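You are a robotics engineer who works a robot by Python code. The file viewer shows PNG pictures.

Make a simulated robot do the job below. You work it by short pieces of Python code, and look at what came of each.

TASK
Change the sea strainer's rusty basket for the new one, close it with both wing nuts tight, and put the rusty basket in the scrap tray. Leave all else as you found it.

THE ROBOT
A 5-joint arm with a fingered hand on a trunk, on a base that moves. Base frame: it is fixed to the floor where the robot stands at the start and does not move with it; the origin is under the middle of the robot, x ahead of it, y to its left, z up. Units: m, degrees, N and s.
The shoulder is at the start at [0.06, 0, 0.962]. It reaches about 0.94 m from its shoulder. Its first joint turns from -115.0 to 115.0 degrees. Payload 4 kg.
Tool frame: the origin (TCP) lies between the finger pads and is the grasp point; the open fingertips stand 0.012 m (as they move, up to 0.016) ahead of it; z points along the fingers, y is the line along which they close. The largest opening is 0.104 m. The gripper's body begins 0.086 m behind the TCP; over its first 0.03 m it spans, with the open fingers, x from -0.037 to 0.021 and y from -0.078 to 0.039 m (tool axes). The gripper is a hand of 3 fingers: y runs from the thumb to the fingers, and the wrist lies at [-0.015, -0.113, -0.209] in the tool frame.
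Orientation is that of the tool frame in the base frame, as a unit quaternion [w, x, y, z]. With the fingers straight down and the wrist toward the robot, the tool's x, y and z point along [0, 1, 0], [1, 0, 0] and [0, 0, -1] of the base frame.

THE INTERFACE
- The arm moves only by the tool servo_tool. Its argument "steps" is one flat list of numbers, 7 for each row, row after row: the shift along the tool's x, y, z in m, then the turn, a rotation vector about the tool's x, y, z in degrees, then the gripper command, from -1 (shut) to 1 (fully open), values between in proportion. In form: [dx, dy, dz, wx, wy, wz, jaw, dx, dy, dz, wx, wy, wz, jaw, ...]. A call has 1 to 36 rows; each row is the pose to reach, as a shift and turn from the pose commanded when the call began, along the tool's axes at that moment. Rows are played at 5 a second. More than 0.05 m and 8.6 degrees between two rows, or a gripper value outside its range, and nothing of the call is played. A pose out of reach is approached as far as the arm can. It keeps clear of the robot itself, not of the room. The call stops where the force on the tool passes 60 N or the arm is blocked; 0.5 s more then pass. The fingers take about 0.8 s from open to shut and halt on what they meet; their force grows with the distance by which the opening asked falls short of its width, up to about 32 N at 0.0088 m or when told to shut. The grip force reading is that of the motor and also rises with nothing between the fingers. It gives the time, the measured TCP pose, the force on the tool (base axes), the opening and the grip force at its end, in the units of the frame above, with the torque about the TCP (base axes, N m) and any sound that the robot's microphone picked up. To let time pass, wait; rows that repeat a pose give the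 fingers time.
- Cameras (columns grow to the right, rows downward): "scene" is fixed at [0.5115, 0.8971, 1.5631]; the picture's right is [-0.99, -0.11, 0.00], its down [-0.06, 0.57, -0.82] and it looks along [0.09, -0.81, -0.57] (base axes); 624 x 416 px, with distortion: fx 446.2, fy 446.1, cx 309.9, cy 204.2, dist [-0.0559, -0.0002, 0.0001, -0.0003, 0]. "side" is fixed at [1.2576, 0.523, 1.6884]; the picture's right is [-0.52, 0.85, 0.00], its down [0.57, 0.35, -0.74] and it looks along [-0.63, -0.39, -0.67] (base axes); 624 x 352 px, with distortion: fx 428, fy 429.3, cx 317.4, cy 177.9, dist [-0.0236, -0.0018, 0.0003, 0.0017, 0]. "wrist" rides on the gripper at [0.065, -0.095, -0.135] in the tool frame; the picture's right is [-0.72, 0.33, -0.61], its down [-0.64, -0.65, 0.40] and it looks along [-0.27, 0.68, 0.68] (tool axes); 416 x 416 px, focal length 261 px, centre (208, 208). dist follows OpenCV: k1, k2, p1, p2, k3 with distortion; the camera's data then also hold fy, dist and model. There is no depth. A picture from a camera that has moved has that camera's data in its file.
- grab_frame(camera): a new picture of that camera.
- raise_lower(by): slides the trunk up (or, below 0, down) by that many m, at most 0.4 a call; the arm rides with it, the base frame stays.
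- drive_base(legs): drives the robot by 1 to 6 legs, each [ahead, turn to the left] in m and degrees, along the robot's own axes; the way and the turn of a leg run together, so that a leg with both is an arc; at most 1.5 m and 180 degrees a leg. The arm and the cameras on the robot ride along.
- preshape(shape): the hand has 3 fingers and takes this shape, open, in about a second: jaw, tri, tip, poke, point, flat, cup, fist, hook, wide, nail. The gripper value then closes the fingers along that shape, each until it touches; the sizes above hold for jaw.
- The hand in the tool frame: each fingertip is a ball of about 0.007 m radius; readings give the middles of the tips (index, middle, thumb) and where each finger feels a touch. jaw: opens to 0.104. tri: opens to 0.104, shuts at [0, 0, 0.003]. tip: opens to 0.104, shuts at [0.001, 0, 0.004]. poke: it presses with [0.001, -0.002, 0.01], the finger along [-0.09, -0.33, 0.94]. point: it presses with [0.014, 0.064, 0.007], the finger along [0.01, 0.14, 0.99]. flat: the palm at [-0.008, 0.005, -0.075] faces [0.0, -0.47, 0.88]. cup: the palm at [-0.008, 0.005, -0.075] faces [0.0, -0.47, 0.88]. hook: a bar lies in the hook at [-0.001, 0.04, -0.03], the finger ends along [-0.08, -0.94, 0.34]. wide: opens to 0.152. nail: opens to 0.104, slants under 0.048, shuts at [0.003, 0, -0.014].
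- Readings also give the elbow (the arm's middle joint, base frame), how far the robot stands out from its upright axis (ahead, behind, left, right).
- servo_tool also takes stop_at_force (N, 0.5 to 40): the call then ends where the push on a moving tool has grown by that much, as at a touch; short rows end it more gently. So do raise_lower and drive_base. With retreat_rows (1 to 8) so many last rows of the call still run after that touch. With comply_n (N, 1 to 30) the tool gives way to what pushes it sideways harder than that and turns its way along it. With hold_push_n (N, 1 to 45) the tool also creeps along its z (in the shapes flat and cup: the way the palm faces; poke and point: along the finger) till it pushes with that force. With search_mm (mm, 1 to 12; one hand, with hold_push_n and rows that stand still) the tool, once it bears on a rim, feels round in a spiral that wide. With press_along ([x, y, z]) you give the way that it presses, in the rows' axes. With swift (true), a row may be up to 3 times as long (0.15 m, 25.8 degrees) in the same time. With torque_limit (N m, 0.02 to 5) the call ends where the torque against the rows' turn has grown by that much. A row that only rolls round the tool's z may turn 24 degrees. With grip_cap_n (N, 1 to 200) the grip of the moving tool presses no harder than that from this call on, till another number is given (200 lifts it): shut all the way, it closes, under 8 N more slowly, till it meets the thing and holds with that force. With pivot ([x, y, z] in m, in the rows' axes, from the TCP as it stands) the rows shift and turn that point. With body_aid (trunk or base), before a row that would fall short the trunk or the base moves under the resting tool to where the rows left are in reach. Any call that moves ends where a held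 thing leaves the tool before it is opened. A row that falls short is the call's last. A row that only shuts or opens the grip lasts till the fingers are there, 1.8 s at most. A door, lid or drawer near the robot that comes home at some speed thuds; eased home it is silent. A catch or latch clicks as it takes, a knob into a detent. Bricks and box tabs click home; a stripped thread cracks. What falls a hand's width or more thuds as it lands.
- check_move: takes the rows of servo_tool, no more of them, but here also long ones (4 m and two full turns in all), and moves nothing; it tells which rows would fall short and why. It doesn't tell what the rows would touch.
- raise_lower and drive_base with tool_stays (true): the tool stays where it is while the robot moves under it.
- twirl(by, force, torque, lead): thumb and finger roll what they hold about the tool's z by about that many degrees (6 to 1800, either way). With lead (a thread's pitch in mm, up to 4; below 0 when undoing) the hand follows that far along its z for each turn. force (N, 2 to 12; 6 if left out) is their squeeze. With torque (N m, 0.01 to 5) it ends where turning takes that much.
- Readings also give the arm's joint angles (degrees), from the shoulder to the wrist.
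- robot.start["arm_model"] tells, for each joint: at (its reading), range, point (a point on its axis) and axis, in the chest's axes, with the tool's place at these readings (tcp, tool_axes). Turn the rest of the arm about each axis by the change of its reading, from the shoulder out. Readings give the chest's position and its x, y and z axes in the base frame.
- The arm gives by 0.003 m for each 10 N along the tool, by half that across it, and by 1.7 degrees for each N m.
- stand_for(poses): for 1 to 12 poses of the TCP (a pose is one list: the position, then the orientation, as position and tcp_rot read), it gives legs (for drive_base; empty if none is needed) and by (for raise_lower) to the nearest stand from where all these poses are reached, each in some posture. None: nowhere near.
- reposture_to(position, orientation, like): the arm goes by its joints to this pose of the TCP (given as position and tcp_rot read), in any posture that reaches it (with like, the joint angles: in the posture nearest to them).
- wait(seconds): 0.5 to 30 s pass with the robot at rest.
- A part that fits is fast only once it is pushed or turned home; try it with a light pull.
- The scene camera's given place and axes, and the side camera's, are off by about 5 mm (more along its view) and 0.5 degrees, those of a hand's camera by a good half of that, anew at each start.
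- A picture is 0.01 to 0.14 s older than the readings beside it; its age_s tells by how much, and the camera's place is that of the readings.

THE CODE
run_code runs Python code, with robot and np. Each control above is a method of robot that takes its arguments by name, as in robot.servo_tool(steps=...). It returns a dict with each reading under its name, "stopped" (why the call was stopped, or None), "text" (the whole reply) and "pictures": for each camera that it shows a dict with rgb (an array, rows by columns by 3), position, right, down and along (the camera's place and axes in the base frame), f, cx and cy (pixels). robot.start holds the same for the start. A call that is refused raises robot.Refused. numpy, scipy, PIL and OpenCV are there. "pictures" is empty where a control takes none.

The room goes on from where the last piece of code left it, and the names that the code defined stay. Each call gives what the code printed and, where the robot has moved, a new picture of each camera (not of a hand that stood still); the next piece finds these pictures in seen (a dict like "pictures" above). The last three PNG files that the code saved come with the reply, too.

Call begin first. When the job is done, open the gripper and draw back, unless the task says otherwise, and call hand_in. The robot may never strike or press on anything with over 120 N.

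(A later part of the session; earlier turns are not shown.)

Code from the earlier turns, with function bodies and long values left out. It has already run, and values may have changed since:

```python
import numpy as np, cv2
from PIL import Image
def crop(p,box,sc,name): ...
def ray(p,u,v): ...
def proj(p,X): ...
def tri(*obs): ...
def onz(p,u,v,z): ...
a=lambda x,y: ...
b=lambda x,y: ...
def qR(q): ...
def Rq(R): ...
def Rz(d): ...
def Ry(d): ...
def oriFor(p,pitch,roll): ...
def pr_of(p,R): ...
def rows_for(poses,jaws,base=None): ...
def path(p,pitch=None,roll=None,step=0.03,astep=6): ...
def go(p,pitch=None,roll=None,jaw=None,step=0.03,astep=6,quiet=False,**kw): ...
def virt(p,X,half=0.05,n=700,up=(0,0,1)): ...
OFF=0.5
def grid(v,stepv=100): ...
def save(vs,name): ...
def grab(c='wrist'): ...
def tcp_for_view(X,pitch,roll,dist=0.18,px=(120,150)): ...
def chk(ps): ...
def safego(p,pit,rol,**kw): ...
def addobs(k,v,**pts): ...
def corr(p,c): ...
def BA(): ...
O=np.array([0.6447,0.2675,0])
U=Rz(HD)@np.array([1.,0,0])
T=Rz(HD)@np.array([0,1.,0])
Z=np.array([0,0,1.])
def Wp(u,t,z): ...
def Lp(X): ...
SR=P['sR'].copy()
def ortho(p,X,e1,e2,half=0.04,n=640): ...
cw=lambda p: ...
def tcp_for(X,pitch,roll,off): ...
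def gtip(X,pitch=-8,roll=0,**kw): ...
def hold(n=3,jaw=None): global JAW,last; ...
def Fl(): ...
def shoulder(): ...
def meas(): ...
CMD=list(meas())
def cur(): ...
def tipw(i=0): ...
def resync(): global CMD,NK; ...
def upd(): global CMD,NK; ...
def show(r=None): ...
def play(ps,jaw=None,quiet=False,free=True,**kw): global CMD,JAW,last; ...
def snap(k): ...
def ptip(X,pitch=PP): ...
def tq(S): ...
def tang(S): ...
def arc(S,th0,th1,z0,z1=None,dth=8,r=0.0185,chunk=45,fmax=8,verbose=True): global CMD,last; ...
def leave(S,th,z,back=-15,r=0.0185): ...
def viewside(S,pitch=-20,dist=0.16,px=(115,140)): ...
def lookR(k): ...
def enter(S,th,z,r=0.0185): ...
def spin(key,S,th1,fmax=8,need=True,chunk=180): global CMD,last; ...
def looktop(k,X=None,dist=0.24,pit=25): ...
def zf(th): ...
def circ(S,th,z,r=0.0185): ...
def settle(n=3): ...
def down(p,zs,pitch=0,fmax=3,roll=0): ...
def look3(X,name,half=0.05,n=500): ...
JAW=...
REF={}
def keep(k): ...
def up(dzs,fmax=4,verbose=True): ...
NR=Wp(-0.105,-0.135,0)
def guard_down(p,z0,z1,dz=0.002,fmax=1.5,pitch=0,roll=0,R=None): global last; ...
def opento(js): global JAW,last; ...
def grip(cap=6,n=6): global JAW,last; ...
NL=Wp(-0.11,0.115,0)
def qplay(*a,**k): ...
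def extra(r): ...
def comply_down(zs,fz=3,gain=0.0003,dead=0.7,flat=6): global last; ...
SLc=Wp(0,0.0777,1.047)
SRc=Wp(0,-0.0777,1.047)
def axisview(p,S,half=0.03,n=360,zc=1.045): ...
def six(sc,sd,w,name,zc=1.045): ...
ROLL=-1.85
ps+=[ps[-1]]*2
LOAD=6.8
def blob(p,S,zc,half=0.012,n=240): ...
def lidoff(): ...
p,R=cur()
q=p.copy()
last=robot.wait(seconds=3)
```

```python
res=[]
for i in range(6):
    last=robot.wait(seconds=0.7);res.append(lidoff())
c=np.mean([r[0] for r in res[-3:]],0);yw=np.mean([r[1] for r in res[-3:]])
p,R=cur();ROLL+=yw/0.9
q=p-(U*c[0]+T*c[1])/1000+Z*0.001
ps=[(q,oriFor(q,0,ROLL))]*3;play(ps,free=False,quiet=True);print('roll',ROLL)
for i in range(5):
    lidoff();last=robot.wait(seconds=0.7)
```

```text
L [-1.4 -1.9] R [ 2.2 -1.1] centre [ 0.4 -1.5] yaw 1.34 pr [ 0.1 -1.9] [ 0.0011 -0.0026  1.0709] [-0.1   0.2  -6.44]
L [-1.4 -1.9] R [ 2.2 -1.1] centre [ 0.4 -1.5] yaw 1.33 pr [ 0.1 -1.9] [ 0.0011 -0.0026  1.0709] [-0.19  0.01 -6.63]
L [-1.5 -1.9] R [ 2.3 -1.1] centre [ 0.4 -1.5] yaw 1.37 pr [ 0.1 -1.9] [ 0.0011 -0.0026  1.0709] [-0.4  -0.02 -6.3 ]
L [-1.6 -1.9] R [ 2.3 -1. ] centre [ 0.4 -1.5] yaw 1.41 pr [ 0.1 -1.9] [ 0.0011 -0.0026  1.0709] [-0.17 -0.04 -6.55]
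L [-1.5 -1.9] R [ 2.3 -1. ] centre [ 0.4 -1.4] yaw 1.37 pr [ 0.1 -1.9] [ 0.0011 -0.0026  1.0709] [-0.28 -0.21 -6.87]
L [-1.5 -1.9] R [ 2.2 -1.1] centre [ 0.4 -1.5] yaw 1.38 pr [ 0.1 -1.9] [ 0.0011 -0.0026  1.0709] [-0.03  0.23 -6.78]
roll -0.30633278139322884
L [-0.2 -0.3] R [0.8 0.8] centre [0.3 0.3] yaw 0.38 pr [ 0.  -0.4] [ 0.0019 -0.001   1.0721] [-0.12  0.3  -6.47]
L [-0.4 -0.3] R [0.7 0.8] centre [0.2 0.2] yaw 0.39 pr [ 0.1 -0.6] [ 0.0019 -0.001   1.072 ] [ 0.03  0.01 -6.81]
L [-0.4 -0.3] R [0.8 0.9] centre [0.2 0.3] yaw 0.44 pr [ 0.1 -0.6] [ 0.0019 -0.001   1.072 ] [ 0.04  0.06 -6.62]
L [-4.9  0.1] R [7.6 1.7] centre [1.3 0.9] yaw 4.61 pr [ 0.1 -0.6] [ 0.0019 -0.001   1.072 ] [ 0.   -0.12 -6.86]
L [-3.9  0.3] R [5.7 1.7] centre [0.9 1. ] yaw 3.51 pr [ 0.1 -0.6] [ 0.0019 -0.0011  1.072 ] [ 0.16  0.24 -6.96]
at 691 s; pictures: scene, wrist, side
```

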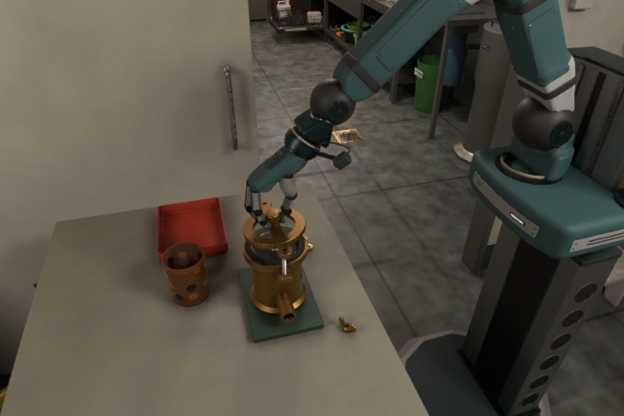

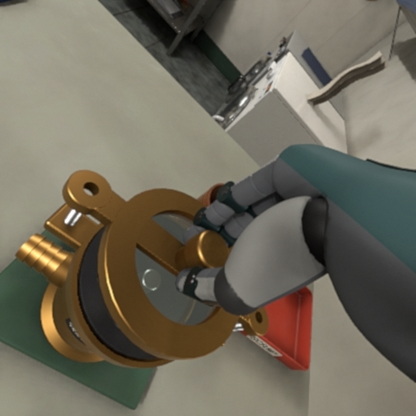

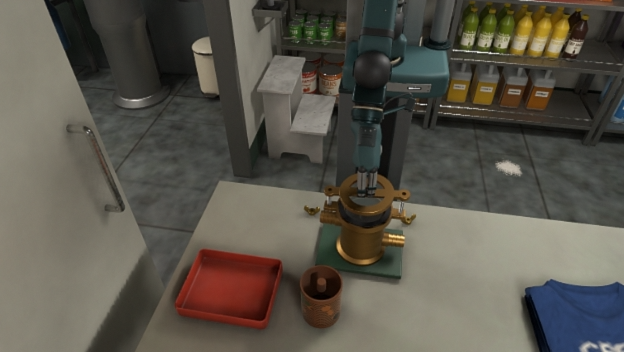

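```python
done=False
for it in range(12):
    c,yw=lidoff()
    p,R=cur()
    if np.abs(c).max()<0.6 and abs(yw)<0.55:
        q=p.copy();q[2]=1.0645
        last=robot.servo_tool(steps=rows_for([((p+q)/2,R),(q,R),(q,R),(q,R)],[JAW]*4));CMD[0]=q
        print('down',Fl(),Lp(last['position']))
        if last['ft_force'][2]+LOAD<2.0: done=True
        break
    ROLL+=yw/0.9*0.9
    if abs(ROLL)>9: print('roll large');break
    q=p-(U*c[0]+T*c[1])/1000
    ps=[(q,oriFor(q,0,ROLL))]*3;play(ps,free=False,quiet=True)
print(done,ROLL)
if done: ok=comply_down([1.0625,1.06,1.057],fz=3,dead=1.0)
six(grab('scene'),grab('side'),cw(grab()),'b.png')
```

```text
L [-2.3  0.8] R [2.5 1.5] centre [0.1 1.1] yaw 1.75 pr [ 0.1 -0.6] [ 0.0019 -0.001   1.072 ] [-0.22  0.1  -6.51]
L [ 0.4 -0.5] R [-1.3  0.7] centre [-0.5  0.1] yaw -0.63 pr [0.3 1.6] [ 0.0016 -0.0016  1.0723] [-0.24 -0.03 -6.26]
L [-0.  -0.4] R [-1.1  0.7] centre [-0.5  0.1] yaw -0.38 pr [0.3 1.2] [ 0.0015 -0.0015  1.0724] [ 0.01  0.14 -6.93]
down [ 0.41 -0.42 -6.48] [-0.0003 -0.0017  1.065 ]
True 0.8111646691569683
1.0625 [ 0.0012 -0.0019] [ 0.0005 -0.0006  1.0631] [ 0.35 -0.31 -6.82] [-0.01, -0.02, -0.04] 
1.06 [ 0.0012 -0.0019] [ 0.0012 -0.0013  1.0606] [ 0.08 -0.13 -6.63] [-0.01, 0.0, 0.01] 
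1.057 [ 0.0012 -0.0019] [ 0.0016 -0.0024  1.0578] [ 0.16 -0.44 -6.72] [-0.01, -0.06, -0.01] 
[-0.9765  0.2157] [0.121  0.9927] [ 0.1193 -0.9929] [-0.9854  0.17  ] [-0.1115  0.9938] [-0.8469 -0.5317]
at 696 s; pictures: scene, wrist, side, b.png
```

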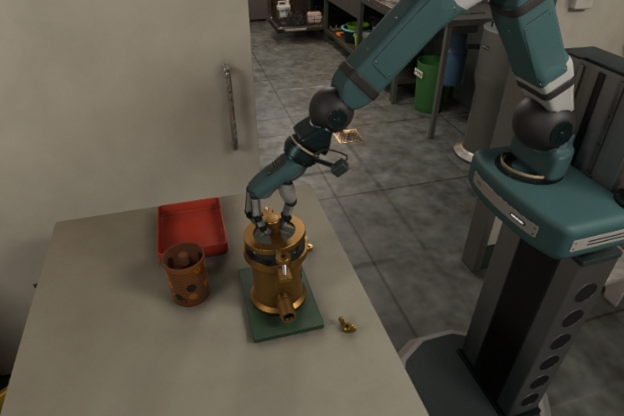

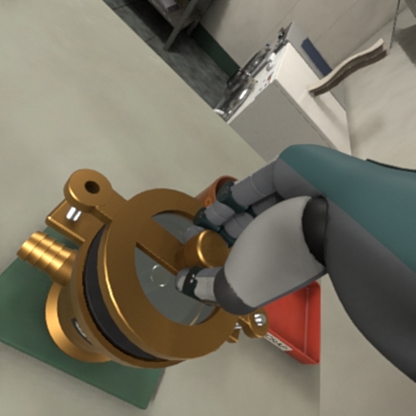

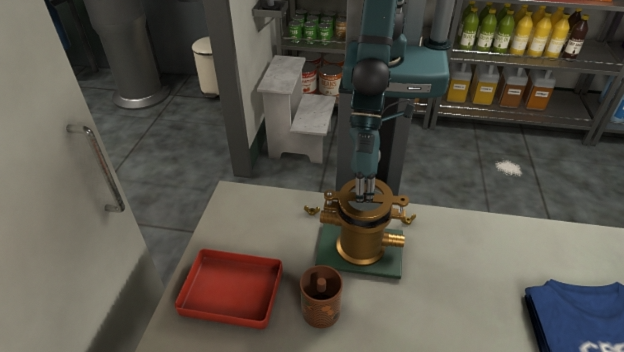

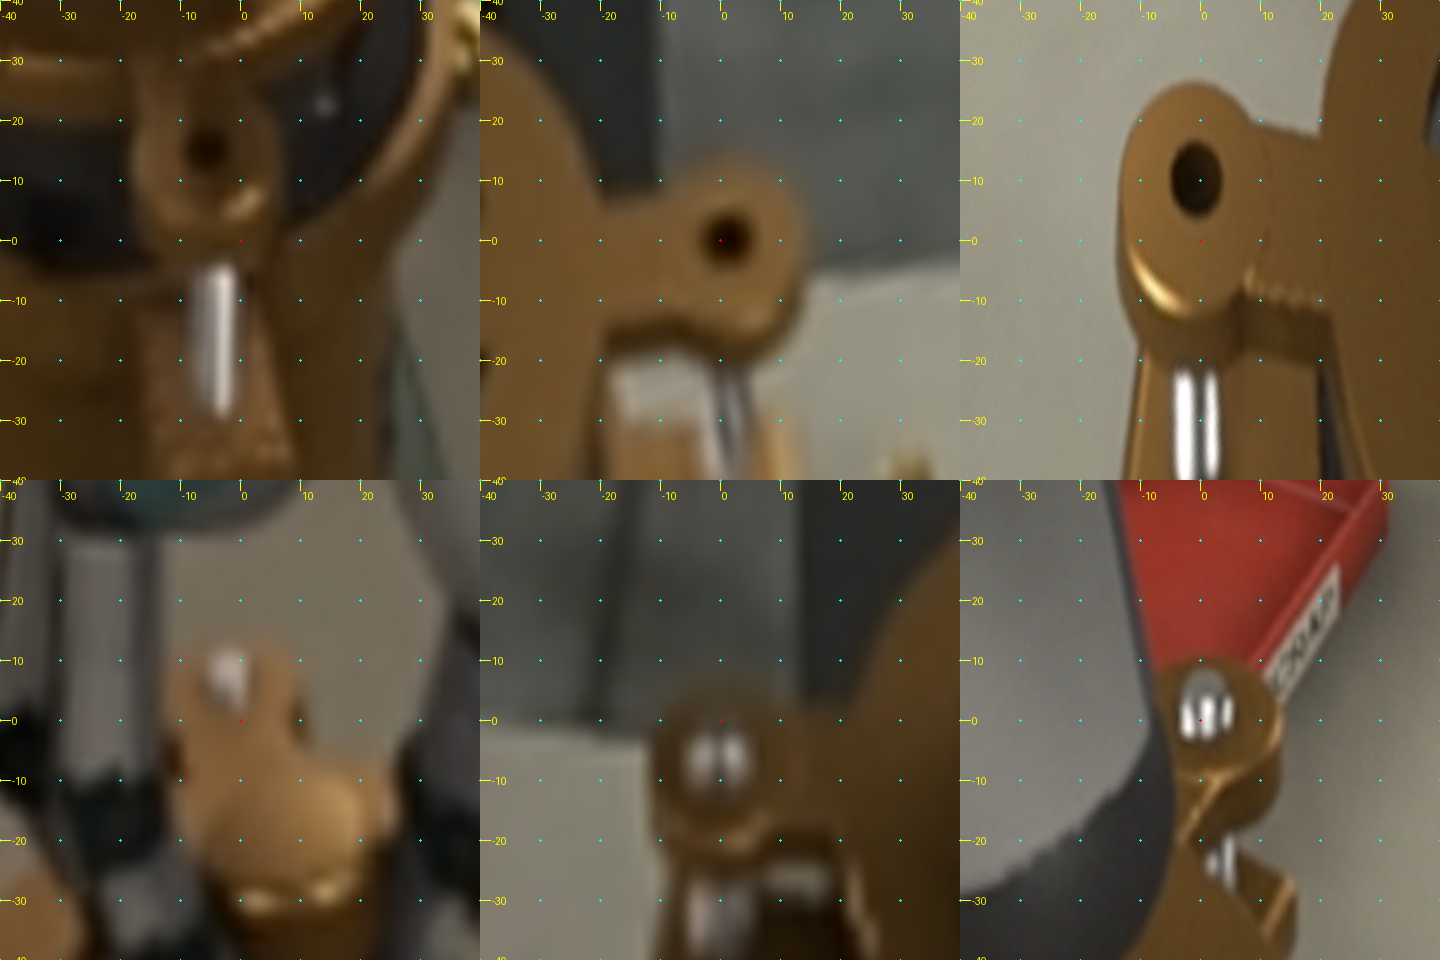

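```python
ok=comply_down(list(np.arange(1.054,1.0415,-0.003))+list(np.arange(1.0405,1.032,-0.0013)),fz=5.8,dead=1.0)
six(grab('scene'),grab('side'),cw(grab()),'b.png',zc=1.035)
```

```text
1.054 [ 0.0012 -0.0019] [ 0.0015 -0.0017  1.0535] [-1.12 -0.   -6.4 ] [0.0, 0.02, 0.0] 
1.051 [ 0.0009 -0.0019] [ 0.0019 -0.0014  1.0523] [ 0.31 -0.39 -6.68] [0.03, -0.01, 0.02] 
1.048 [ 0.0009 -0.0019] [ 0.0027 -0.0019  1.0481] [-0.08  0.74 -6.74] [0.01, 0.01, 0.01] 
1.045 [ 0.0009 -0.0019] [ 0.0015 -0.0017  1.0447] [-0.29  0.01 -6.3 ] [0.01, 0.03, 0.01] 
1.042 [ 0.0009 -0.0019] [ 0.0023 -0.0015  1.0423] [-0.96 -0.13 -6.38] [-0.01, -0.02, 0.05] 
1.0405 [ 0.0009 -0.0019] [ 0.0014 -0.0019  1.0415] [ 0.12  0.16 -5.97] [-0.01, -0.06, 0.02] 
1.0392 [ 0.0009 -0.0019] [ 0.001  -0.0015  1.0402] [ 0.17 -0.29 -5.37] [0.01, -0.08, 0.02] 
1.0379 [ 0.0009 -0.0019] [ 0.0022 -0.0023  1.0385] [-0.08  0.81 -4.31] [0.01, -0.12, 0.03] 
1.0366 [ 0.0009 -0.0019] [ 0.001  -0.0023  1.0388] [ 0.    0.54 -4.19] [0.03, -0.21, 0.05] 
1.0353 [ 0.0009 -0.0019] [ 0.001  -0.0024  1.0373] [-0.68  0.78 -2.92] [0.0, -0.21, 0.06] 
1.034 [ 0.0009 -0.0019] [ 0.0015 -0.0015  1.0353] [-0.46  1.79 -1.25] [0.03, -0.25, 0.04] 
1.0327 [ 0.0009 -0.0013] [ 0.0013 -0.0015  1.0349] [1.64 1.22 1.2 ] [0.03, -0.3, 0.1] 
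[-0.9765  0.2157] [0.121  0.9927] [ 0.1151 -0.9933] [-0.9854  0.17  ] [-0.1115  0.9938] [-0.8438 -0.5367]
at 704 s; pictures: scene, wrist, side, b.png
```

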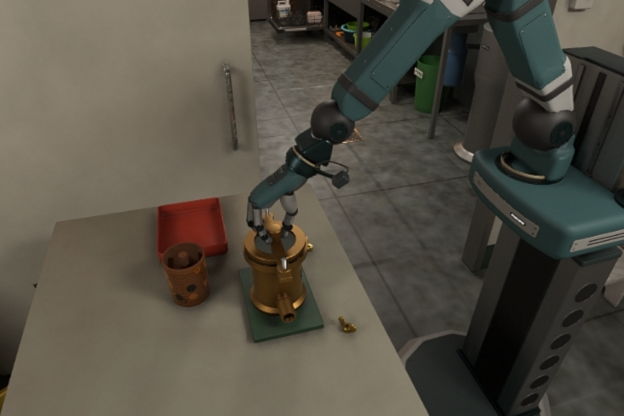

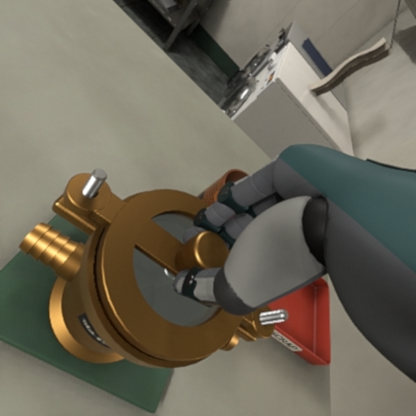

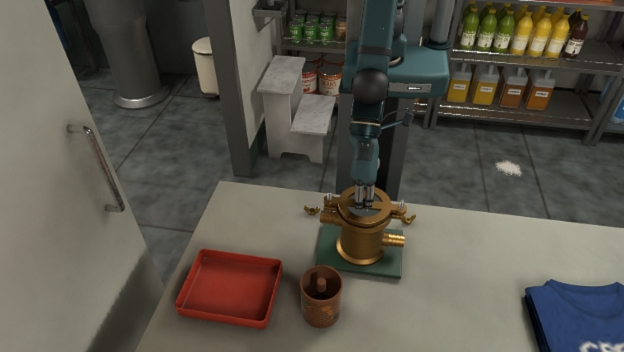

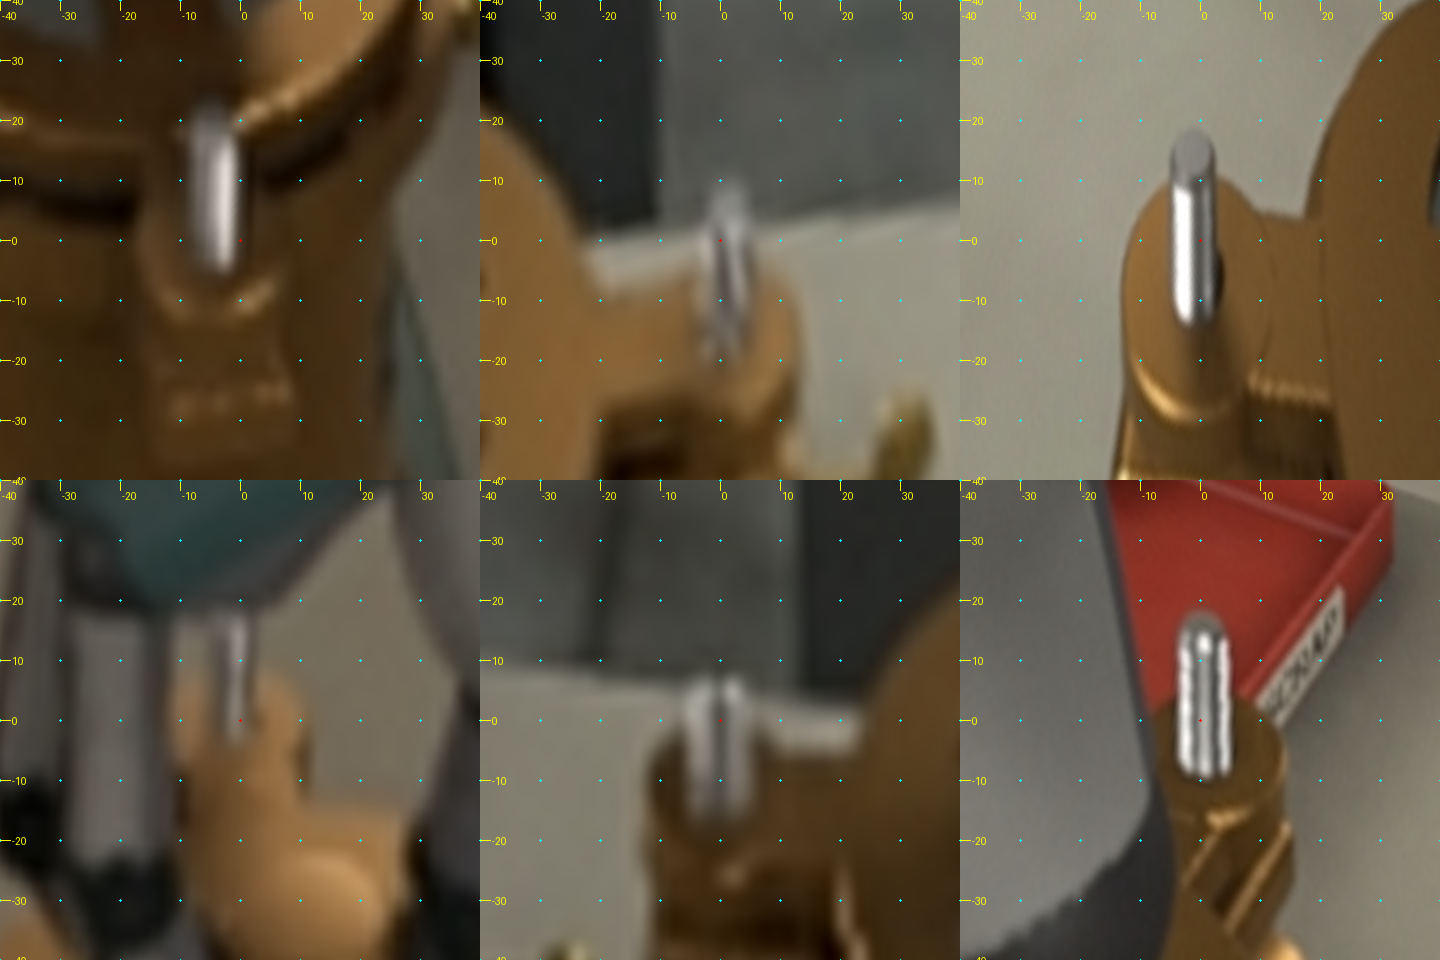

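```python
LOAD=0
opento([-0.75,-0.65,-0.55,-0.45,-0.35,-0.25,-0.25]);show()
ok=up([0.005,0.012,0.025,0.05],fmax=3)
go(Wp(0,0,1.11),0,0,quiet=True)
go([NR[0],NR[1],1.11],0,0,quiet=True)
go([NR[0],NR[1],0.91],0,0,step=0.02,quiet=True);settle(5)
ok=down(NR,[0.895,0.885,0.878,0.8735],fmax=2);show();keep('R_pre')
def cmpimg(keys,box=(150,215,250,315),sz=500,name='a.png'):
    save([Image.fromarray(REF[k]['img']['rgb']).crop(box).resize((sz,sz),Image.LANCZOS) for k in keys],name)
cmpimg(['R_rel','R_pre'],sz=700)
```

```text
t 707.9 pos [ 0.0013 -0.0014  1.0355] cmd [ 0.0009 -0.0013  1.0327] pr [-0.8  0.7] F [-0.27  0.24 -0.68] M [0.01, 0.05, -0.02] w 0.0373 gf 0.1  
0.005 [ 0.002  -0.0011  1.0383] [-0.11  0.45  0.16] 0.0373  
0.012 [ 0.0014 -0.0026  1.0462] [ 0.02 -0.03  0.19] 0.0373  
0.025 [ 0.001  -0.0012  1.0599] [-0.1   0.09  0.  ] 0.0373  
0.05 [ 0.0013 -0.0013  1.0827] [0.22 0.28 0.28] 0.0373  
t 726.0 pos [-0.1042 -0.1346  0.8738] cmd [-0.1049 -0.1349  0.8735] pr [0.1 0.2] F [0.26 0.12 0.21] M [0.0, -0.01, 0.01] w 0.0374 gf 0.1
at 726 s; pictures: scene, wrist, side, a.png
```

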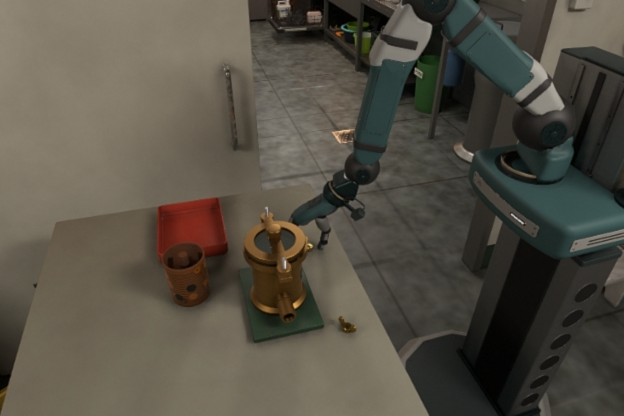

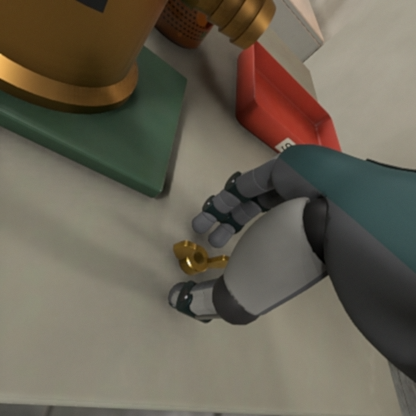

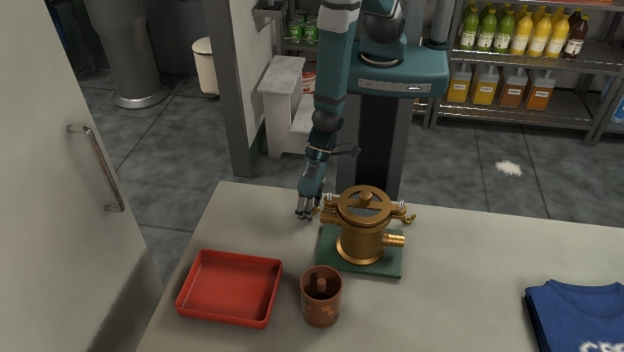

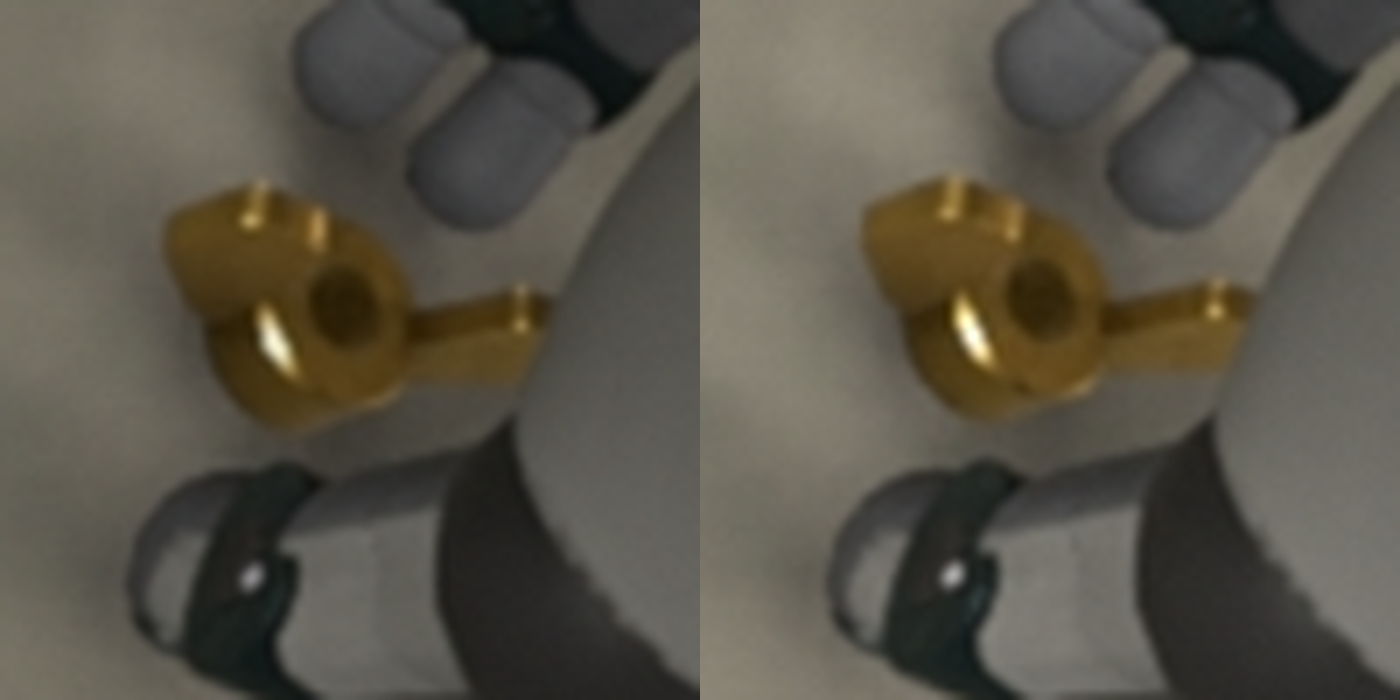

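```python
ok=down(NR,[0.8722],fmax=2);show()
grip(cap=6);keep('R2_on')
ok=up([0.003,0.01,0.03],fmax=3)
go([NR[0],NR[1],1.10],0,0,step=0.02,quiet=True)
go([SR[0],SR[1],1.10],0,0,step=0.015,quiet=True)
go([SR[0],SR[1],1.08],0,0,step=0.01,quiet=True);settle(5)
down(SR,[1.0712]);show();keep('R2_over');print(last['fingertips'])
cmpimg(['R_on','R_up','R2_over'],box=(140,215,240,315))
six(grab('scene'),grab('side'),cw(grab()),'b.png',zc=1.055)
```

```text
t 726.7 pos [-0.1068 -0.1341  0.8718] cmd [-0.1053 -0.1349  0.8721] pr [0.1 0.1] F [ 0.07 -0.29  0.44] M [0.02, 0.01, 0.02] w 0.0374 gf 0.0  
t 729.4 pos [-0.107  -0.1341  0.8722] cmd [-0.1053 -0.1349  0.8721] pr [0.1 0.1] F [-0.49 -0.32  1.59] M [-0.02, 0.0, -0.03] w 0.0088 gf 5.9  
[[0.0094, 0.009, 0.0051], [-0.0091, 0.0113, 0.0033], [0.0002, -0.0154, 0.003]]
0.003 [-0.1067 -0.1337  0.8754] [ 0.47 -0.1  -0.18] 0.0087  
0.01 [-0.1053 -0.1348  0.8826] [-0.39  0.   -0.26] 0.0084  
0.03 [-0.1046 -0.1353  0.9034] [-0.01  0.11 -0.42] 0.0084  
t 742.0 pos [ 0.0003 -0.0757  1.0709] cmd [-0.     -0.0771  1.0712] pr [0.1 0.2] F [-0.08 -0.32 -0.12] M [0.03, -0.04, -0.02] w 0.0099 gf 6.3  
[[0.0094, 0.0097, 0.0037], [-0.0083, 0.0115, 0.003], [0.0003, -0.0152, 0.0026]]
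[-0.9765  0.2157] [0.121  0.9927] [ 0.6655 -0.7464] [-0.9854  0.17  ] [-0.1115  0.9938] [-0.6969 -0.7171]
at 742 s; pictures: scene, wrist, side, a.png, b.png
```

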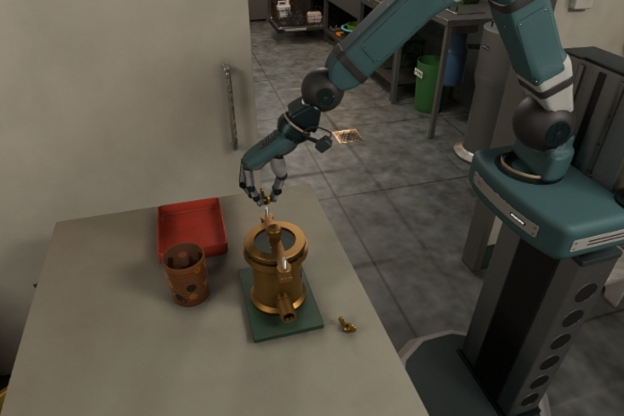

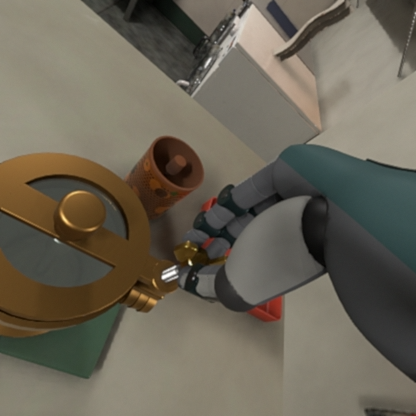

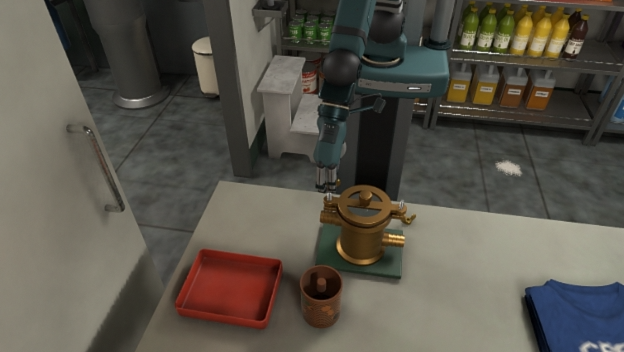

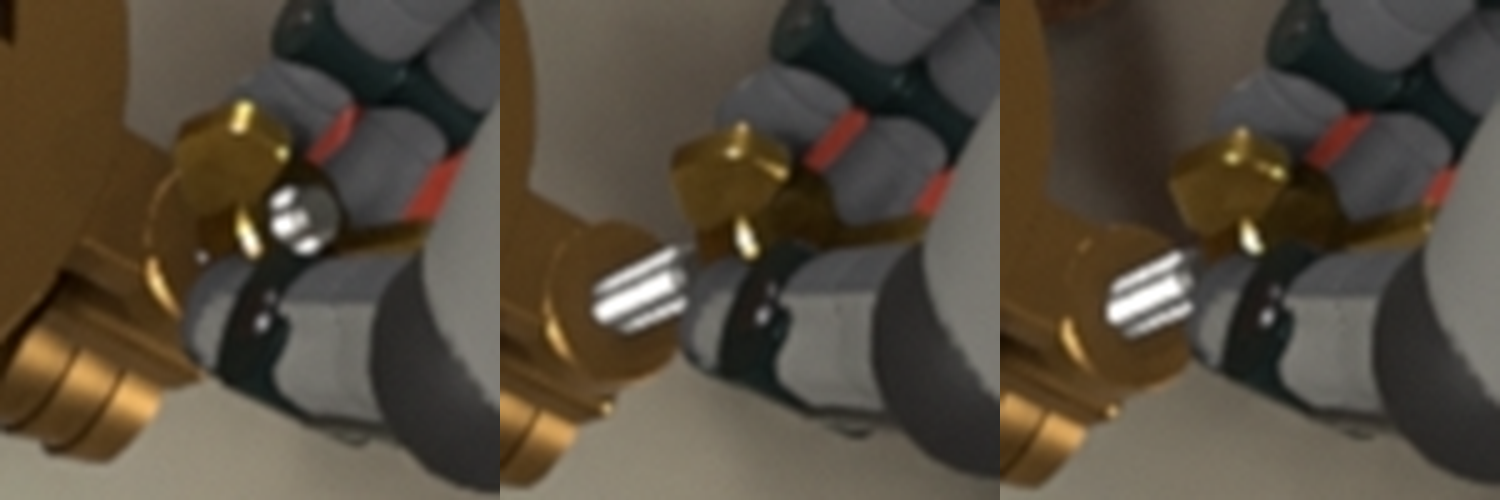

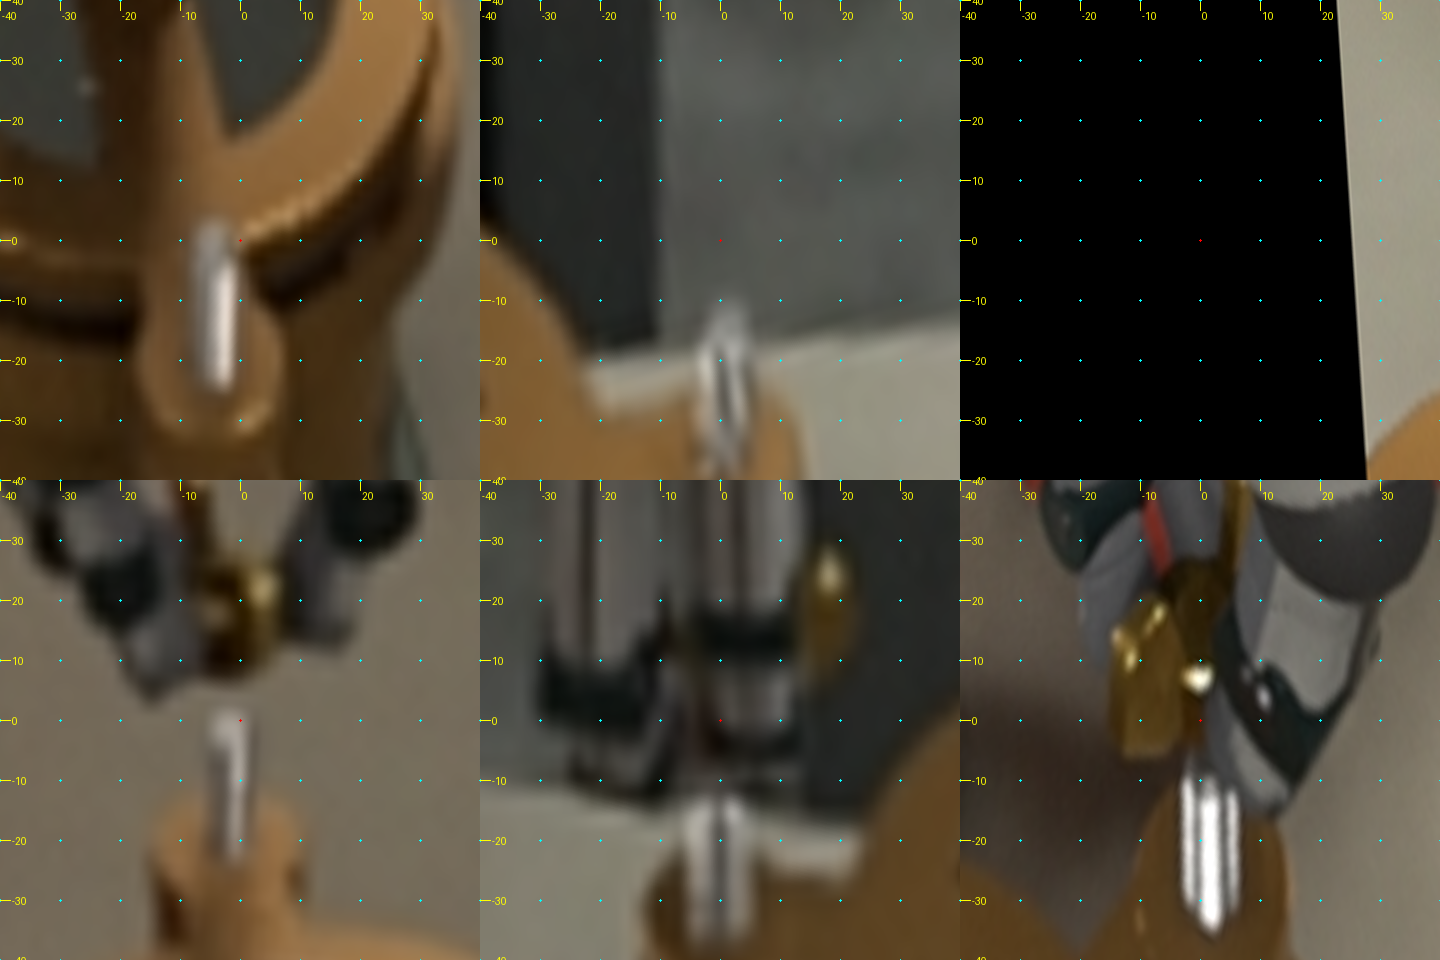

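```python
def bright(p,g=0.6):
    q=dict(p);q['rgb']=(255*(p['rgb']/255.)**g).astype('u1');return q
def nutview(keys,S,name='a.png'):
    ims=[]
    for k in keys:
        p=bright(cw(REF[k]['img']));im,e=axisview(p,S,0.025,500,REF[k]['cmd'][0][2]-0.008);ims.append(im)
    save(ims,name);print(e)
nutview(['R_on','R_up','R2_over'],SRc)
```

```text
[-0.6969 -0.7171]
at 742 s; pictures: a.png
```

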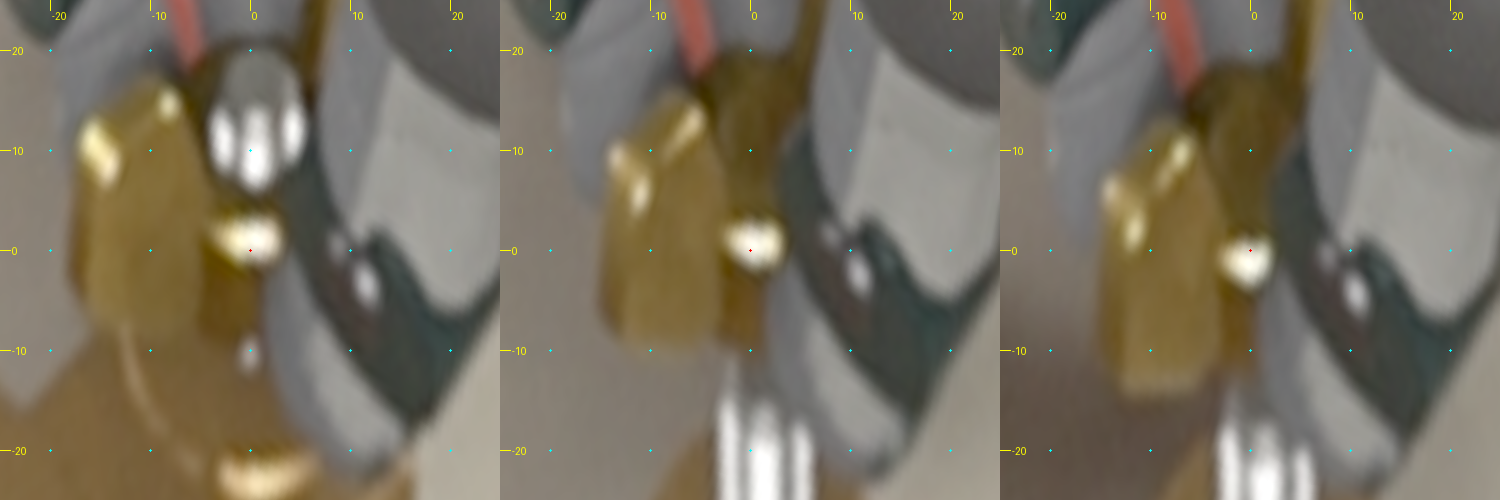

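```python
p,R=cur();q=p-U*0.0006-T*0.0012;q[2]=1.064
play([(q,oriFor(q,0,0))]*3,free=False,quiet=True);keep('R2_b')
ok=comply_down(np.arange(1.062,1.0435,-0.001),fz=1.3,dead=0.9,gain=0.0002);keep('R2_c')
nutview(['R_on','R2_b','R2_c'],SRc)
six(grab('scene'),grab('side'),None,'b.png',zc=1.05)
```

```text
1.062 [-0.0006 -0.0783] [ 0.0015 -0.0779  1.0617] [-0.43  0.12 -0.48] [0.01, -0.01, -0.01] 
1.061 [-0.0006 -0.0783] [-0.0009 -0.0779  1.0609] [ 0.12  0.42 -0.59] [-0.03, -0.03, -0.01] 
1.06 [-0.0006 -0.0783] [-0.0006 -0.077   1.0587] [ 0.18 -0.28 -0.11] [0.0, -0.03, 0.03] 
1.059 [-0.0006 -0.0783] [-0.0002 -0.079   1.0584] [ 0.15 -0.38 -0.27] [0.01, -0.01, 0.03] 
1.058 [-0.0006 -0.0783] [-0.0001 -0.0782  1.058 ] [ 0.47 -0.09  0.07] [-0.01, 0.02, 0.02] 
1.057 [-0.0006 -0.0783] [-0.     -0.0769  1.0576] [0.24 0.26 0.73] [-0.01, -0.04, 0.01] 
1.056 [-0.0006 -0.0783] [-0.0001 -0.0778  1.0557] [-0.44  1.03  0.59] [0.07, 0.02, -0.02] 
1.055 [-0.0006 -0.0781] [-0.0001 -0.0782  1.0551] [-0.08  1.35  0.4 ] [0.05, 0.01, 0.0] 
1.054 [-0.0006 -0.0778] [-0.0003 -0.0781  1.0522] [-0.18  0.96  0.2 ] [0.01, 0.01, 0.01] 
1.053 [-0.0006 -0.0776] [-0.0012 -0.0774  1.0526] [-0.15  0.36  0.26] [-0.01, -0.01, -0.02] 
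1.052 [-0.0006 -0.0776] [ 0.0001 -0.0763  1.0512] [-0.46  0.22 -0.5 ] [0.04, 0.02, 0.0] 
1.051 [-0.0006 -0.0776] [-0.0001 -0.0766  1.0511] [0.07 1.39 0.22] [-0.03, 0.0, 0.02] 
1.05 [-0.0006 -0.0774] [-0.0015 -0.077   1.0494] [0.27 0.77 0.38] [0.04, 0.04, 0.03] 
1.049 [-0.0006 -0.0774] [ 0.0001 -0.0769  1.0485] [ 0.29  0.56 -0.23] [0.02, 0.01, 0.0] 
1.048 [-0.0006 -0.0774] [ 0.     -0.0768  1.0485] [-0.27  0.57 -0.34] [0.04, -0.02, -0.03] 
1.047 [-0.0006 -0.0774] [-0.0008 -0.0777  1.0472] [-0.33 -0.01 -0.2 ] [-0.02, -0.01, 0.0] 
1.046 [-0.0006 -0.0774] [-0.0011 -0.0771  1.0462] [-0.61  1.   -0.17] [0.0, -0.01, 0.0] 
1.045 [-0.0006 -0.0772] [-0.0006 -0.077   1.0452] [-0.69  0.39  0.12] [-0.01, 0.0, 0.01] 
1.044 [-0.0006 -0.0772] [ 0.0004 -0.0766  1.0428] [-0.39  0.24 -0.37] [0.0, 0.03, -0.03] 
[-0.6946 -0.7194]
[-0.9765  0.2157] [0.121  0.9927] [-0.9854  0.17  ] [-0.1115  0.9938]
at 757 s; pictures: scene, wrist, side, a.png, b.png
```

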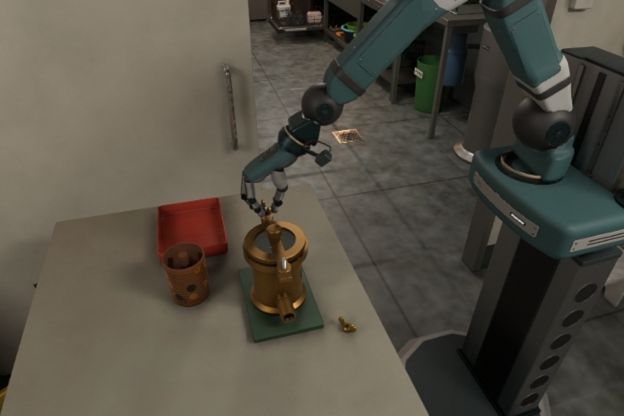

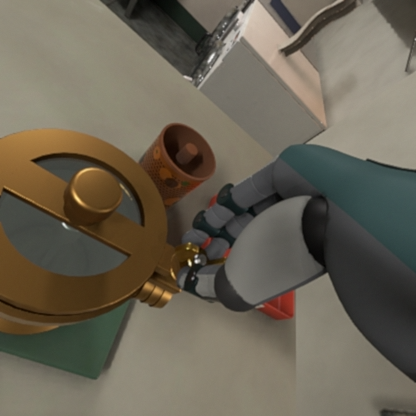

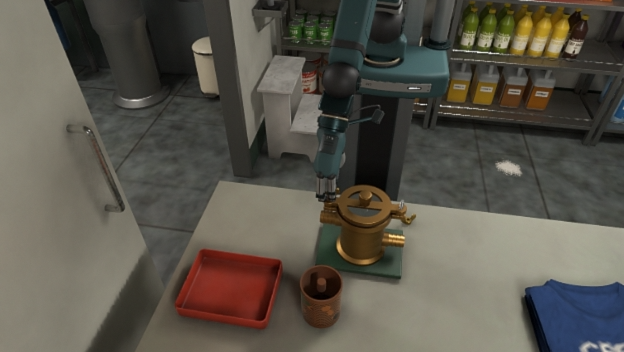

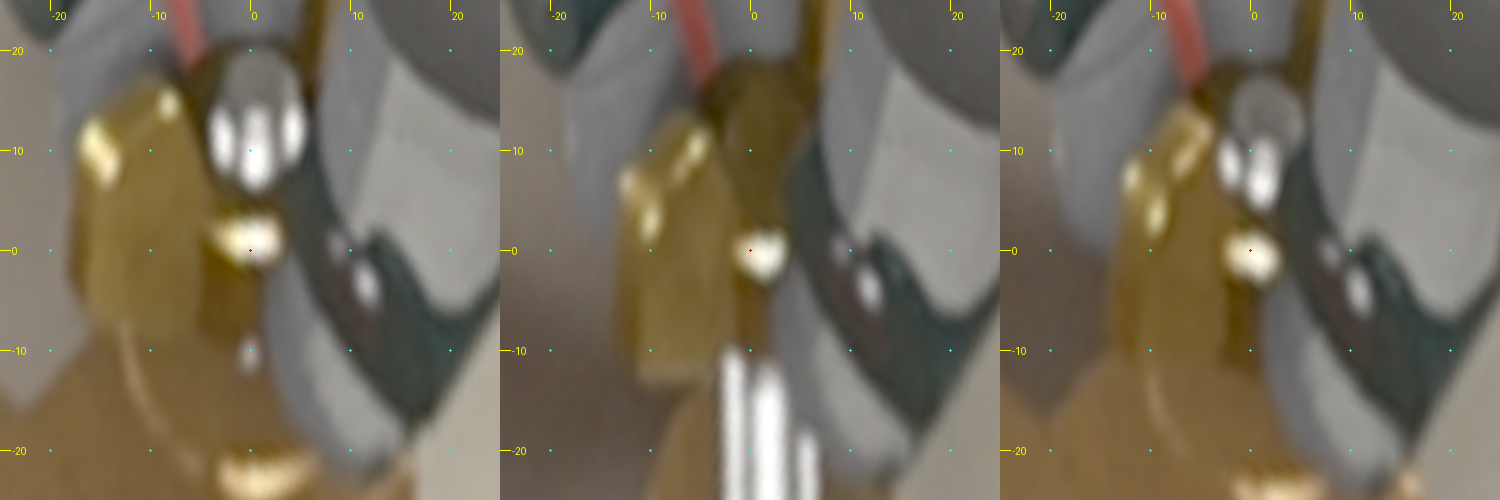

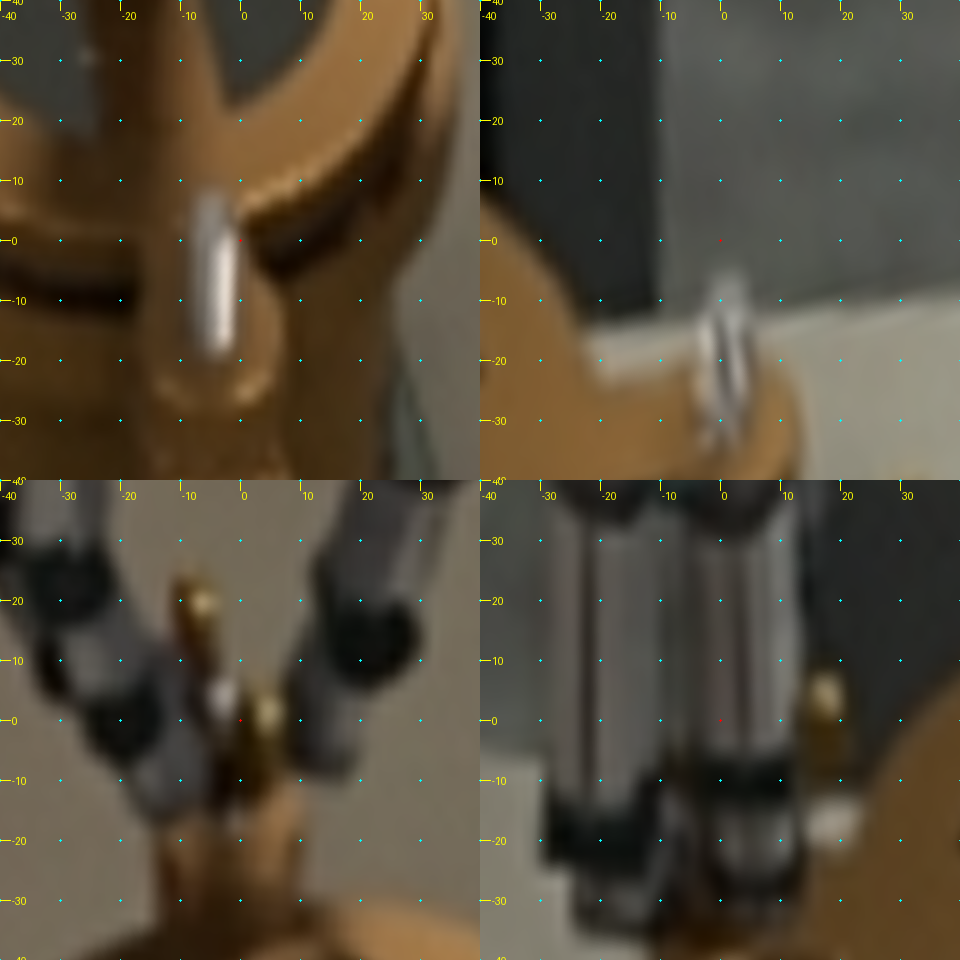

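```python
ok=comply_down(np.arange(1.043,1.0385,-0.001),fz=1.2,dead=0.9,gain=0.0002)
opento([-0.75,-0.65,-0.55,-0.45,-0.35,-0.25,-0.25]);show();keep('R2_rel')
ok=up([0.01,0.025,0.05],fmax=3)
go([SR[0],SR[1],1.12],0,0,quiet=True)
go(Wp(-0.125,0.115,1.12),0,0,quiet=True)
go(Wp(-0.125,0.115,0.95),0,0,step=0.02,quiet=True)
go([NL[0],NL[1],0.91],0,0,step=0.01,quiet=True);settle(5)
ok=down(NL,[0.895,0.885,0.878,0.8735],fmax=2);show();keep('L_pre')
cmpimg(['R2_rel','L_rel','L_pre'])
```

```text
1.043 [-0.0006 -0.0772] [-0.0004 -0.0762  1.0425] [-0.97  1.77 -0.68] [0.01, -0.01, 0.05] 
1.042 [-0.0008 -0.0768] [-0.0004 -0.076   1.0423] [-0.61  1.26 -0.2 ] [0.04, 0.0, 0.0] 
1.041 [-0.0008 -0.0766] [-0.0004 -0.0757  1.0421] [-1.41  1.41  1.42] [-0.02, 0.04, 0.01] 
t 762.4 pos [-0.0005 -0.0774  1.0402] cmd [-0.0008 -0.0766  1.041 ] pr [0.1 0.1] F [-0.11  0.1   0.17] M [-0.02, 0.01, -0.03] w 0.0364 gf 0.0  
0.01 [-0.0007 -0.0761  1.05  ] [ 0.04 -0.01 -0.05] 0.0364  
0.025 [-0.0004 -0.0772  1.0647] [0.13 0.06 0.3 ] 0.0364  
0.05 [-0.0005 -0.077   1.0899] [0.43 0.27 0.11] 0.0364  
t 779.8 pos [-0.1114  0.1151  0.8729] cmd [-0.1102  0.115   0.8734] pr [0.  0.2] F [-0.23  0.22 -0.03] M [-0.02, -0.01, 0.02] w 0.0367 gf 0.0
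at 780 s; pictures: scene, wrist, side, a.png
```

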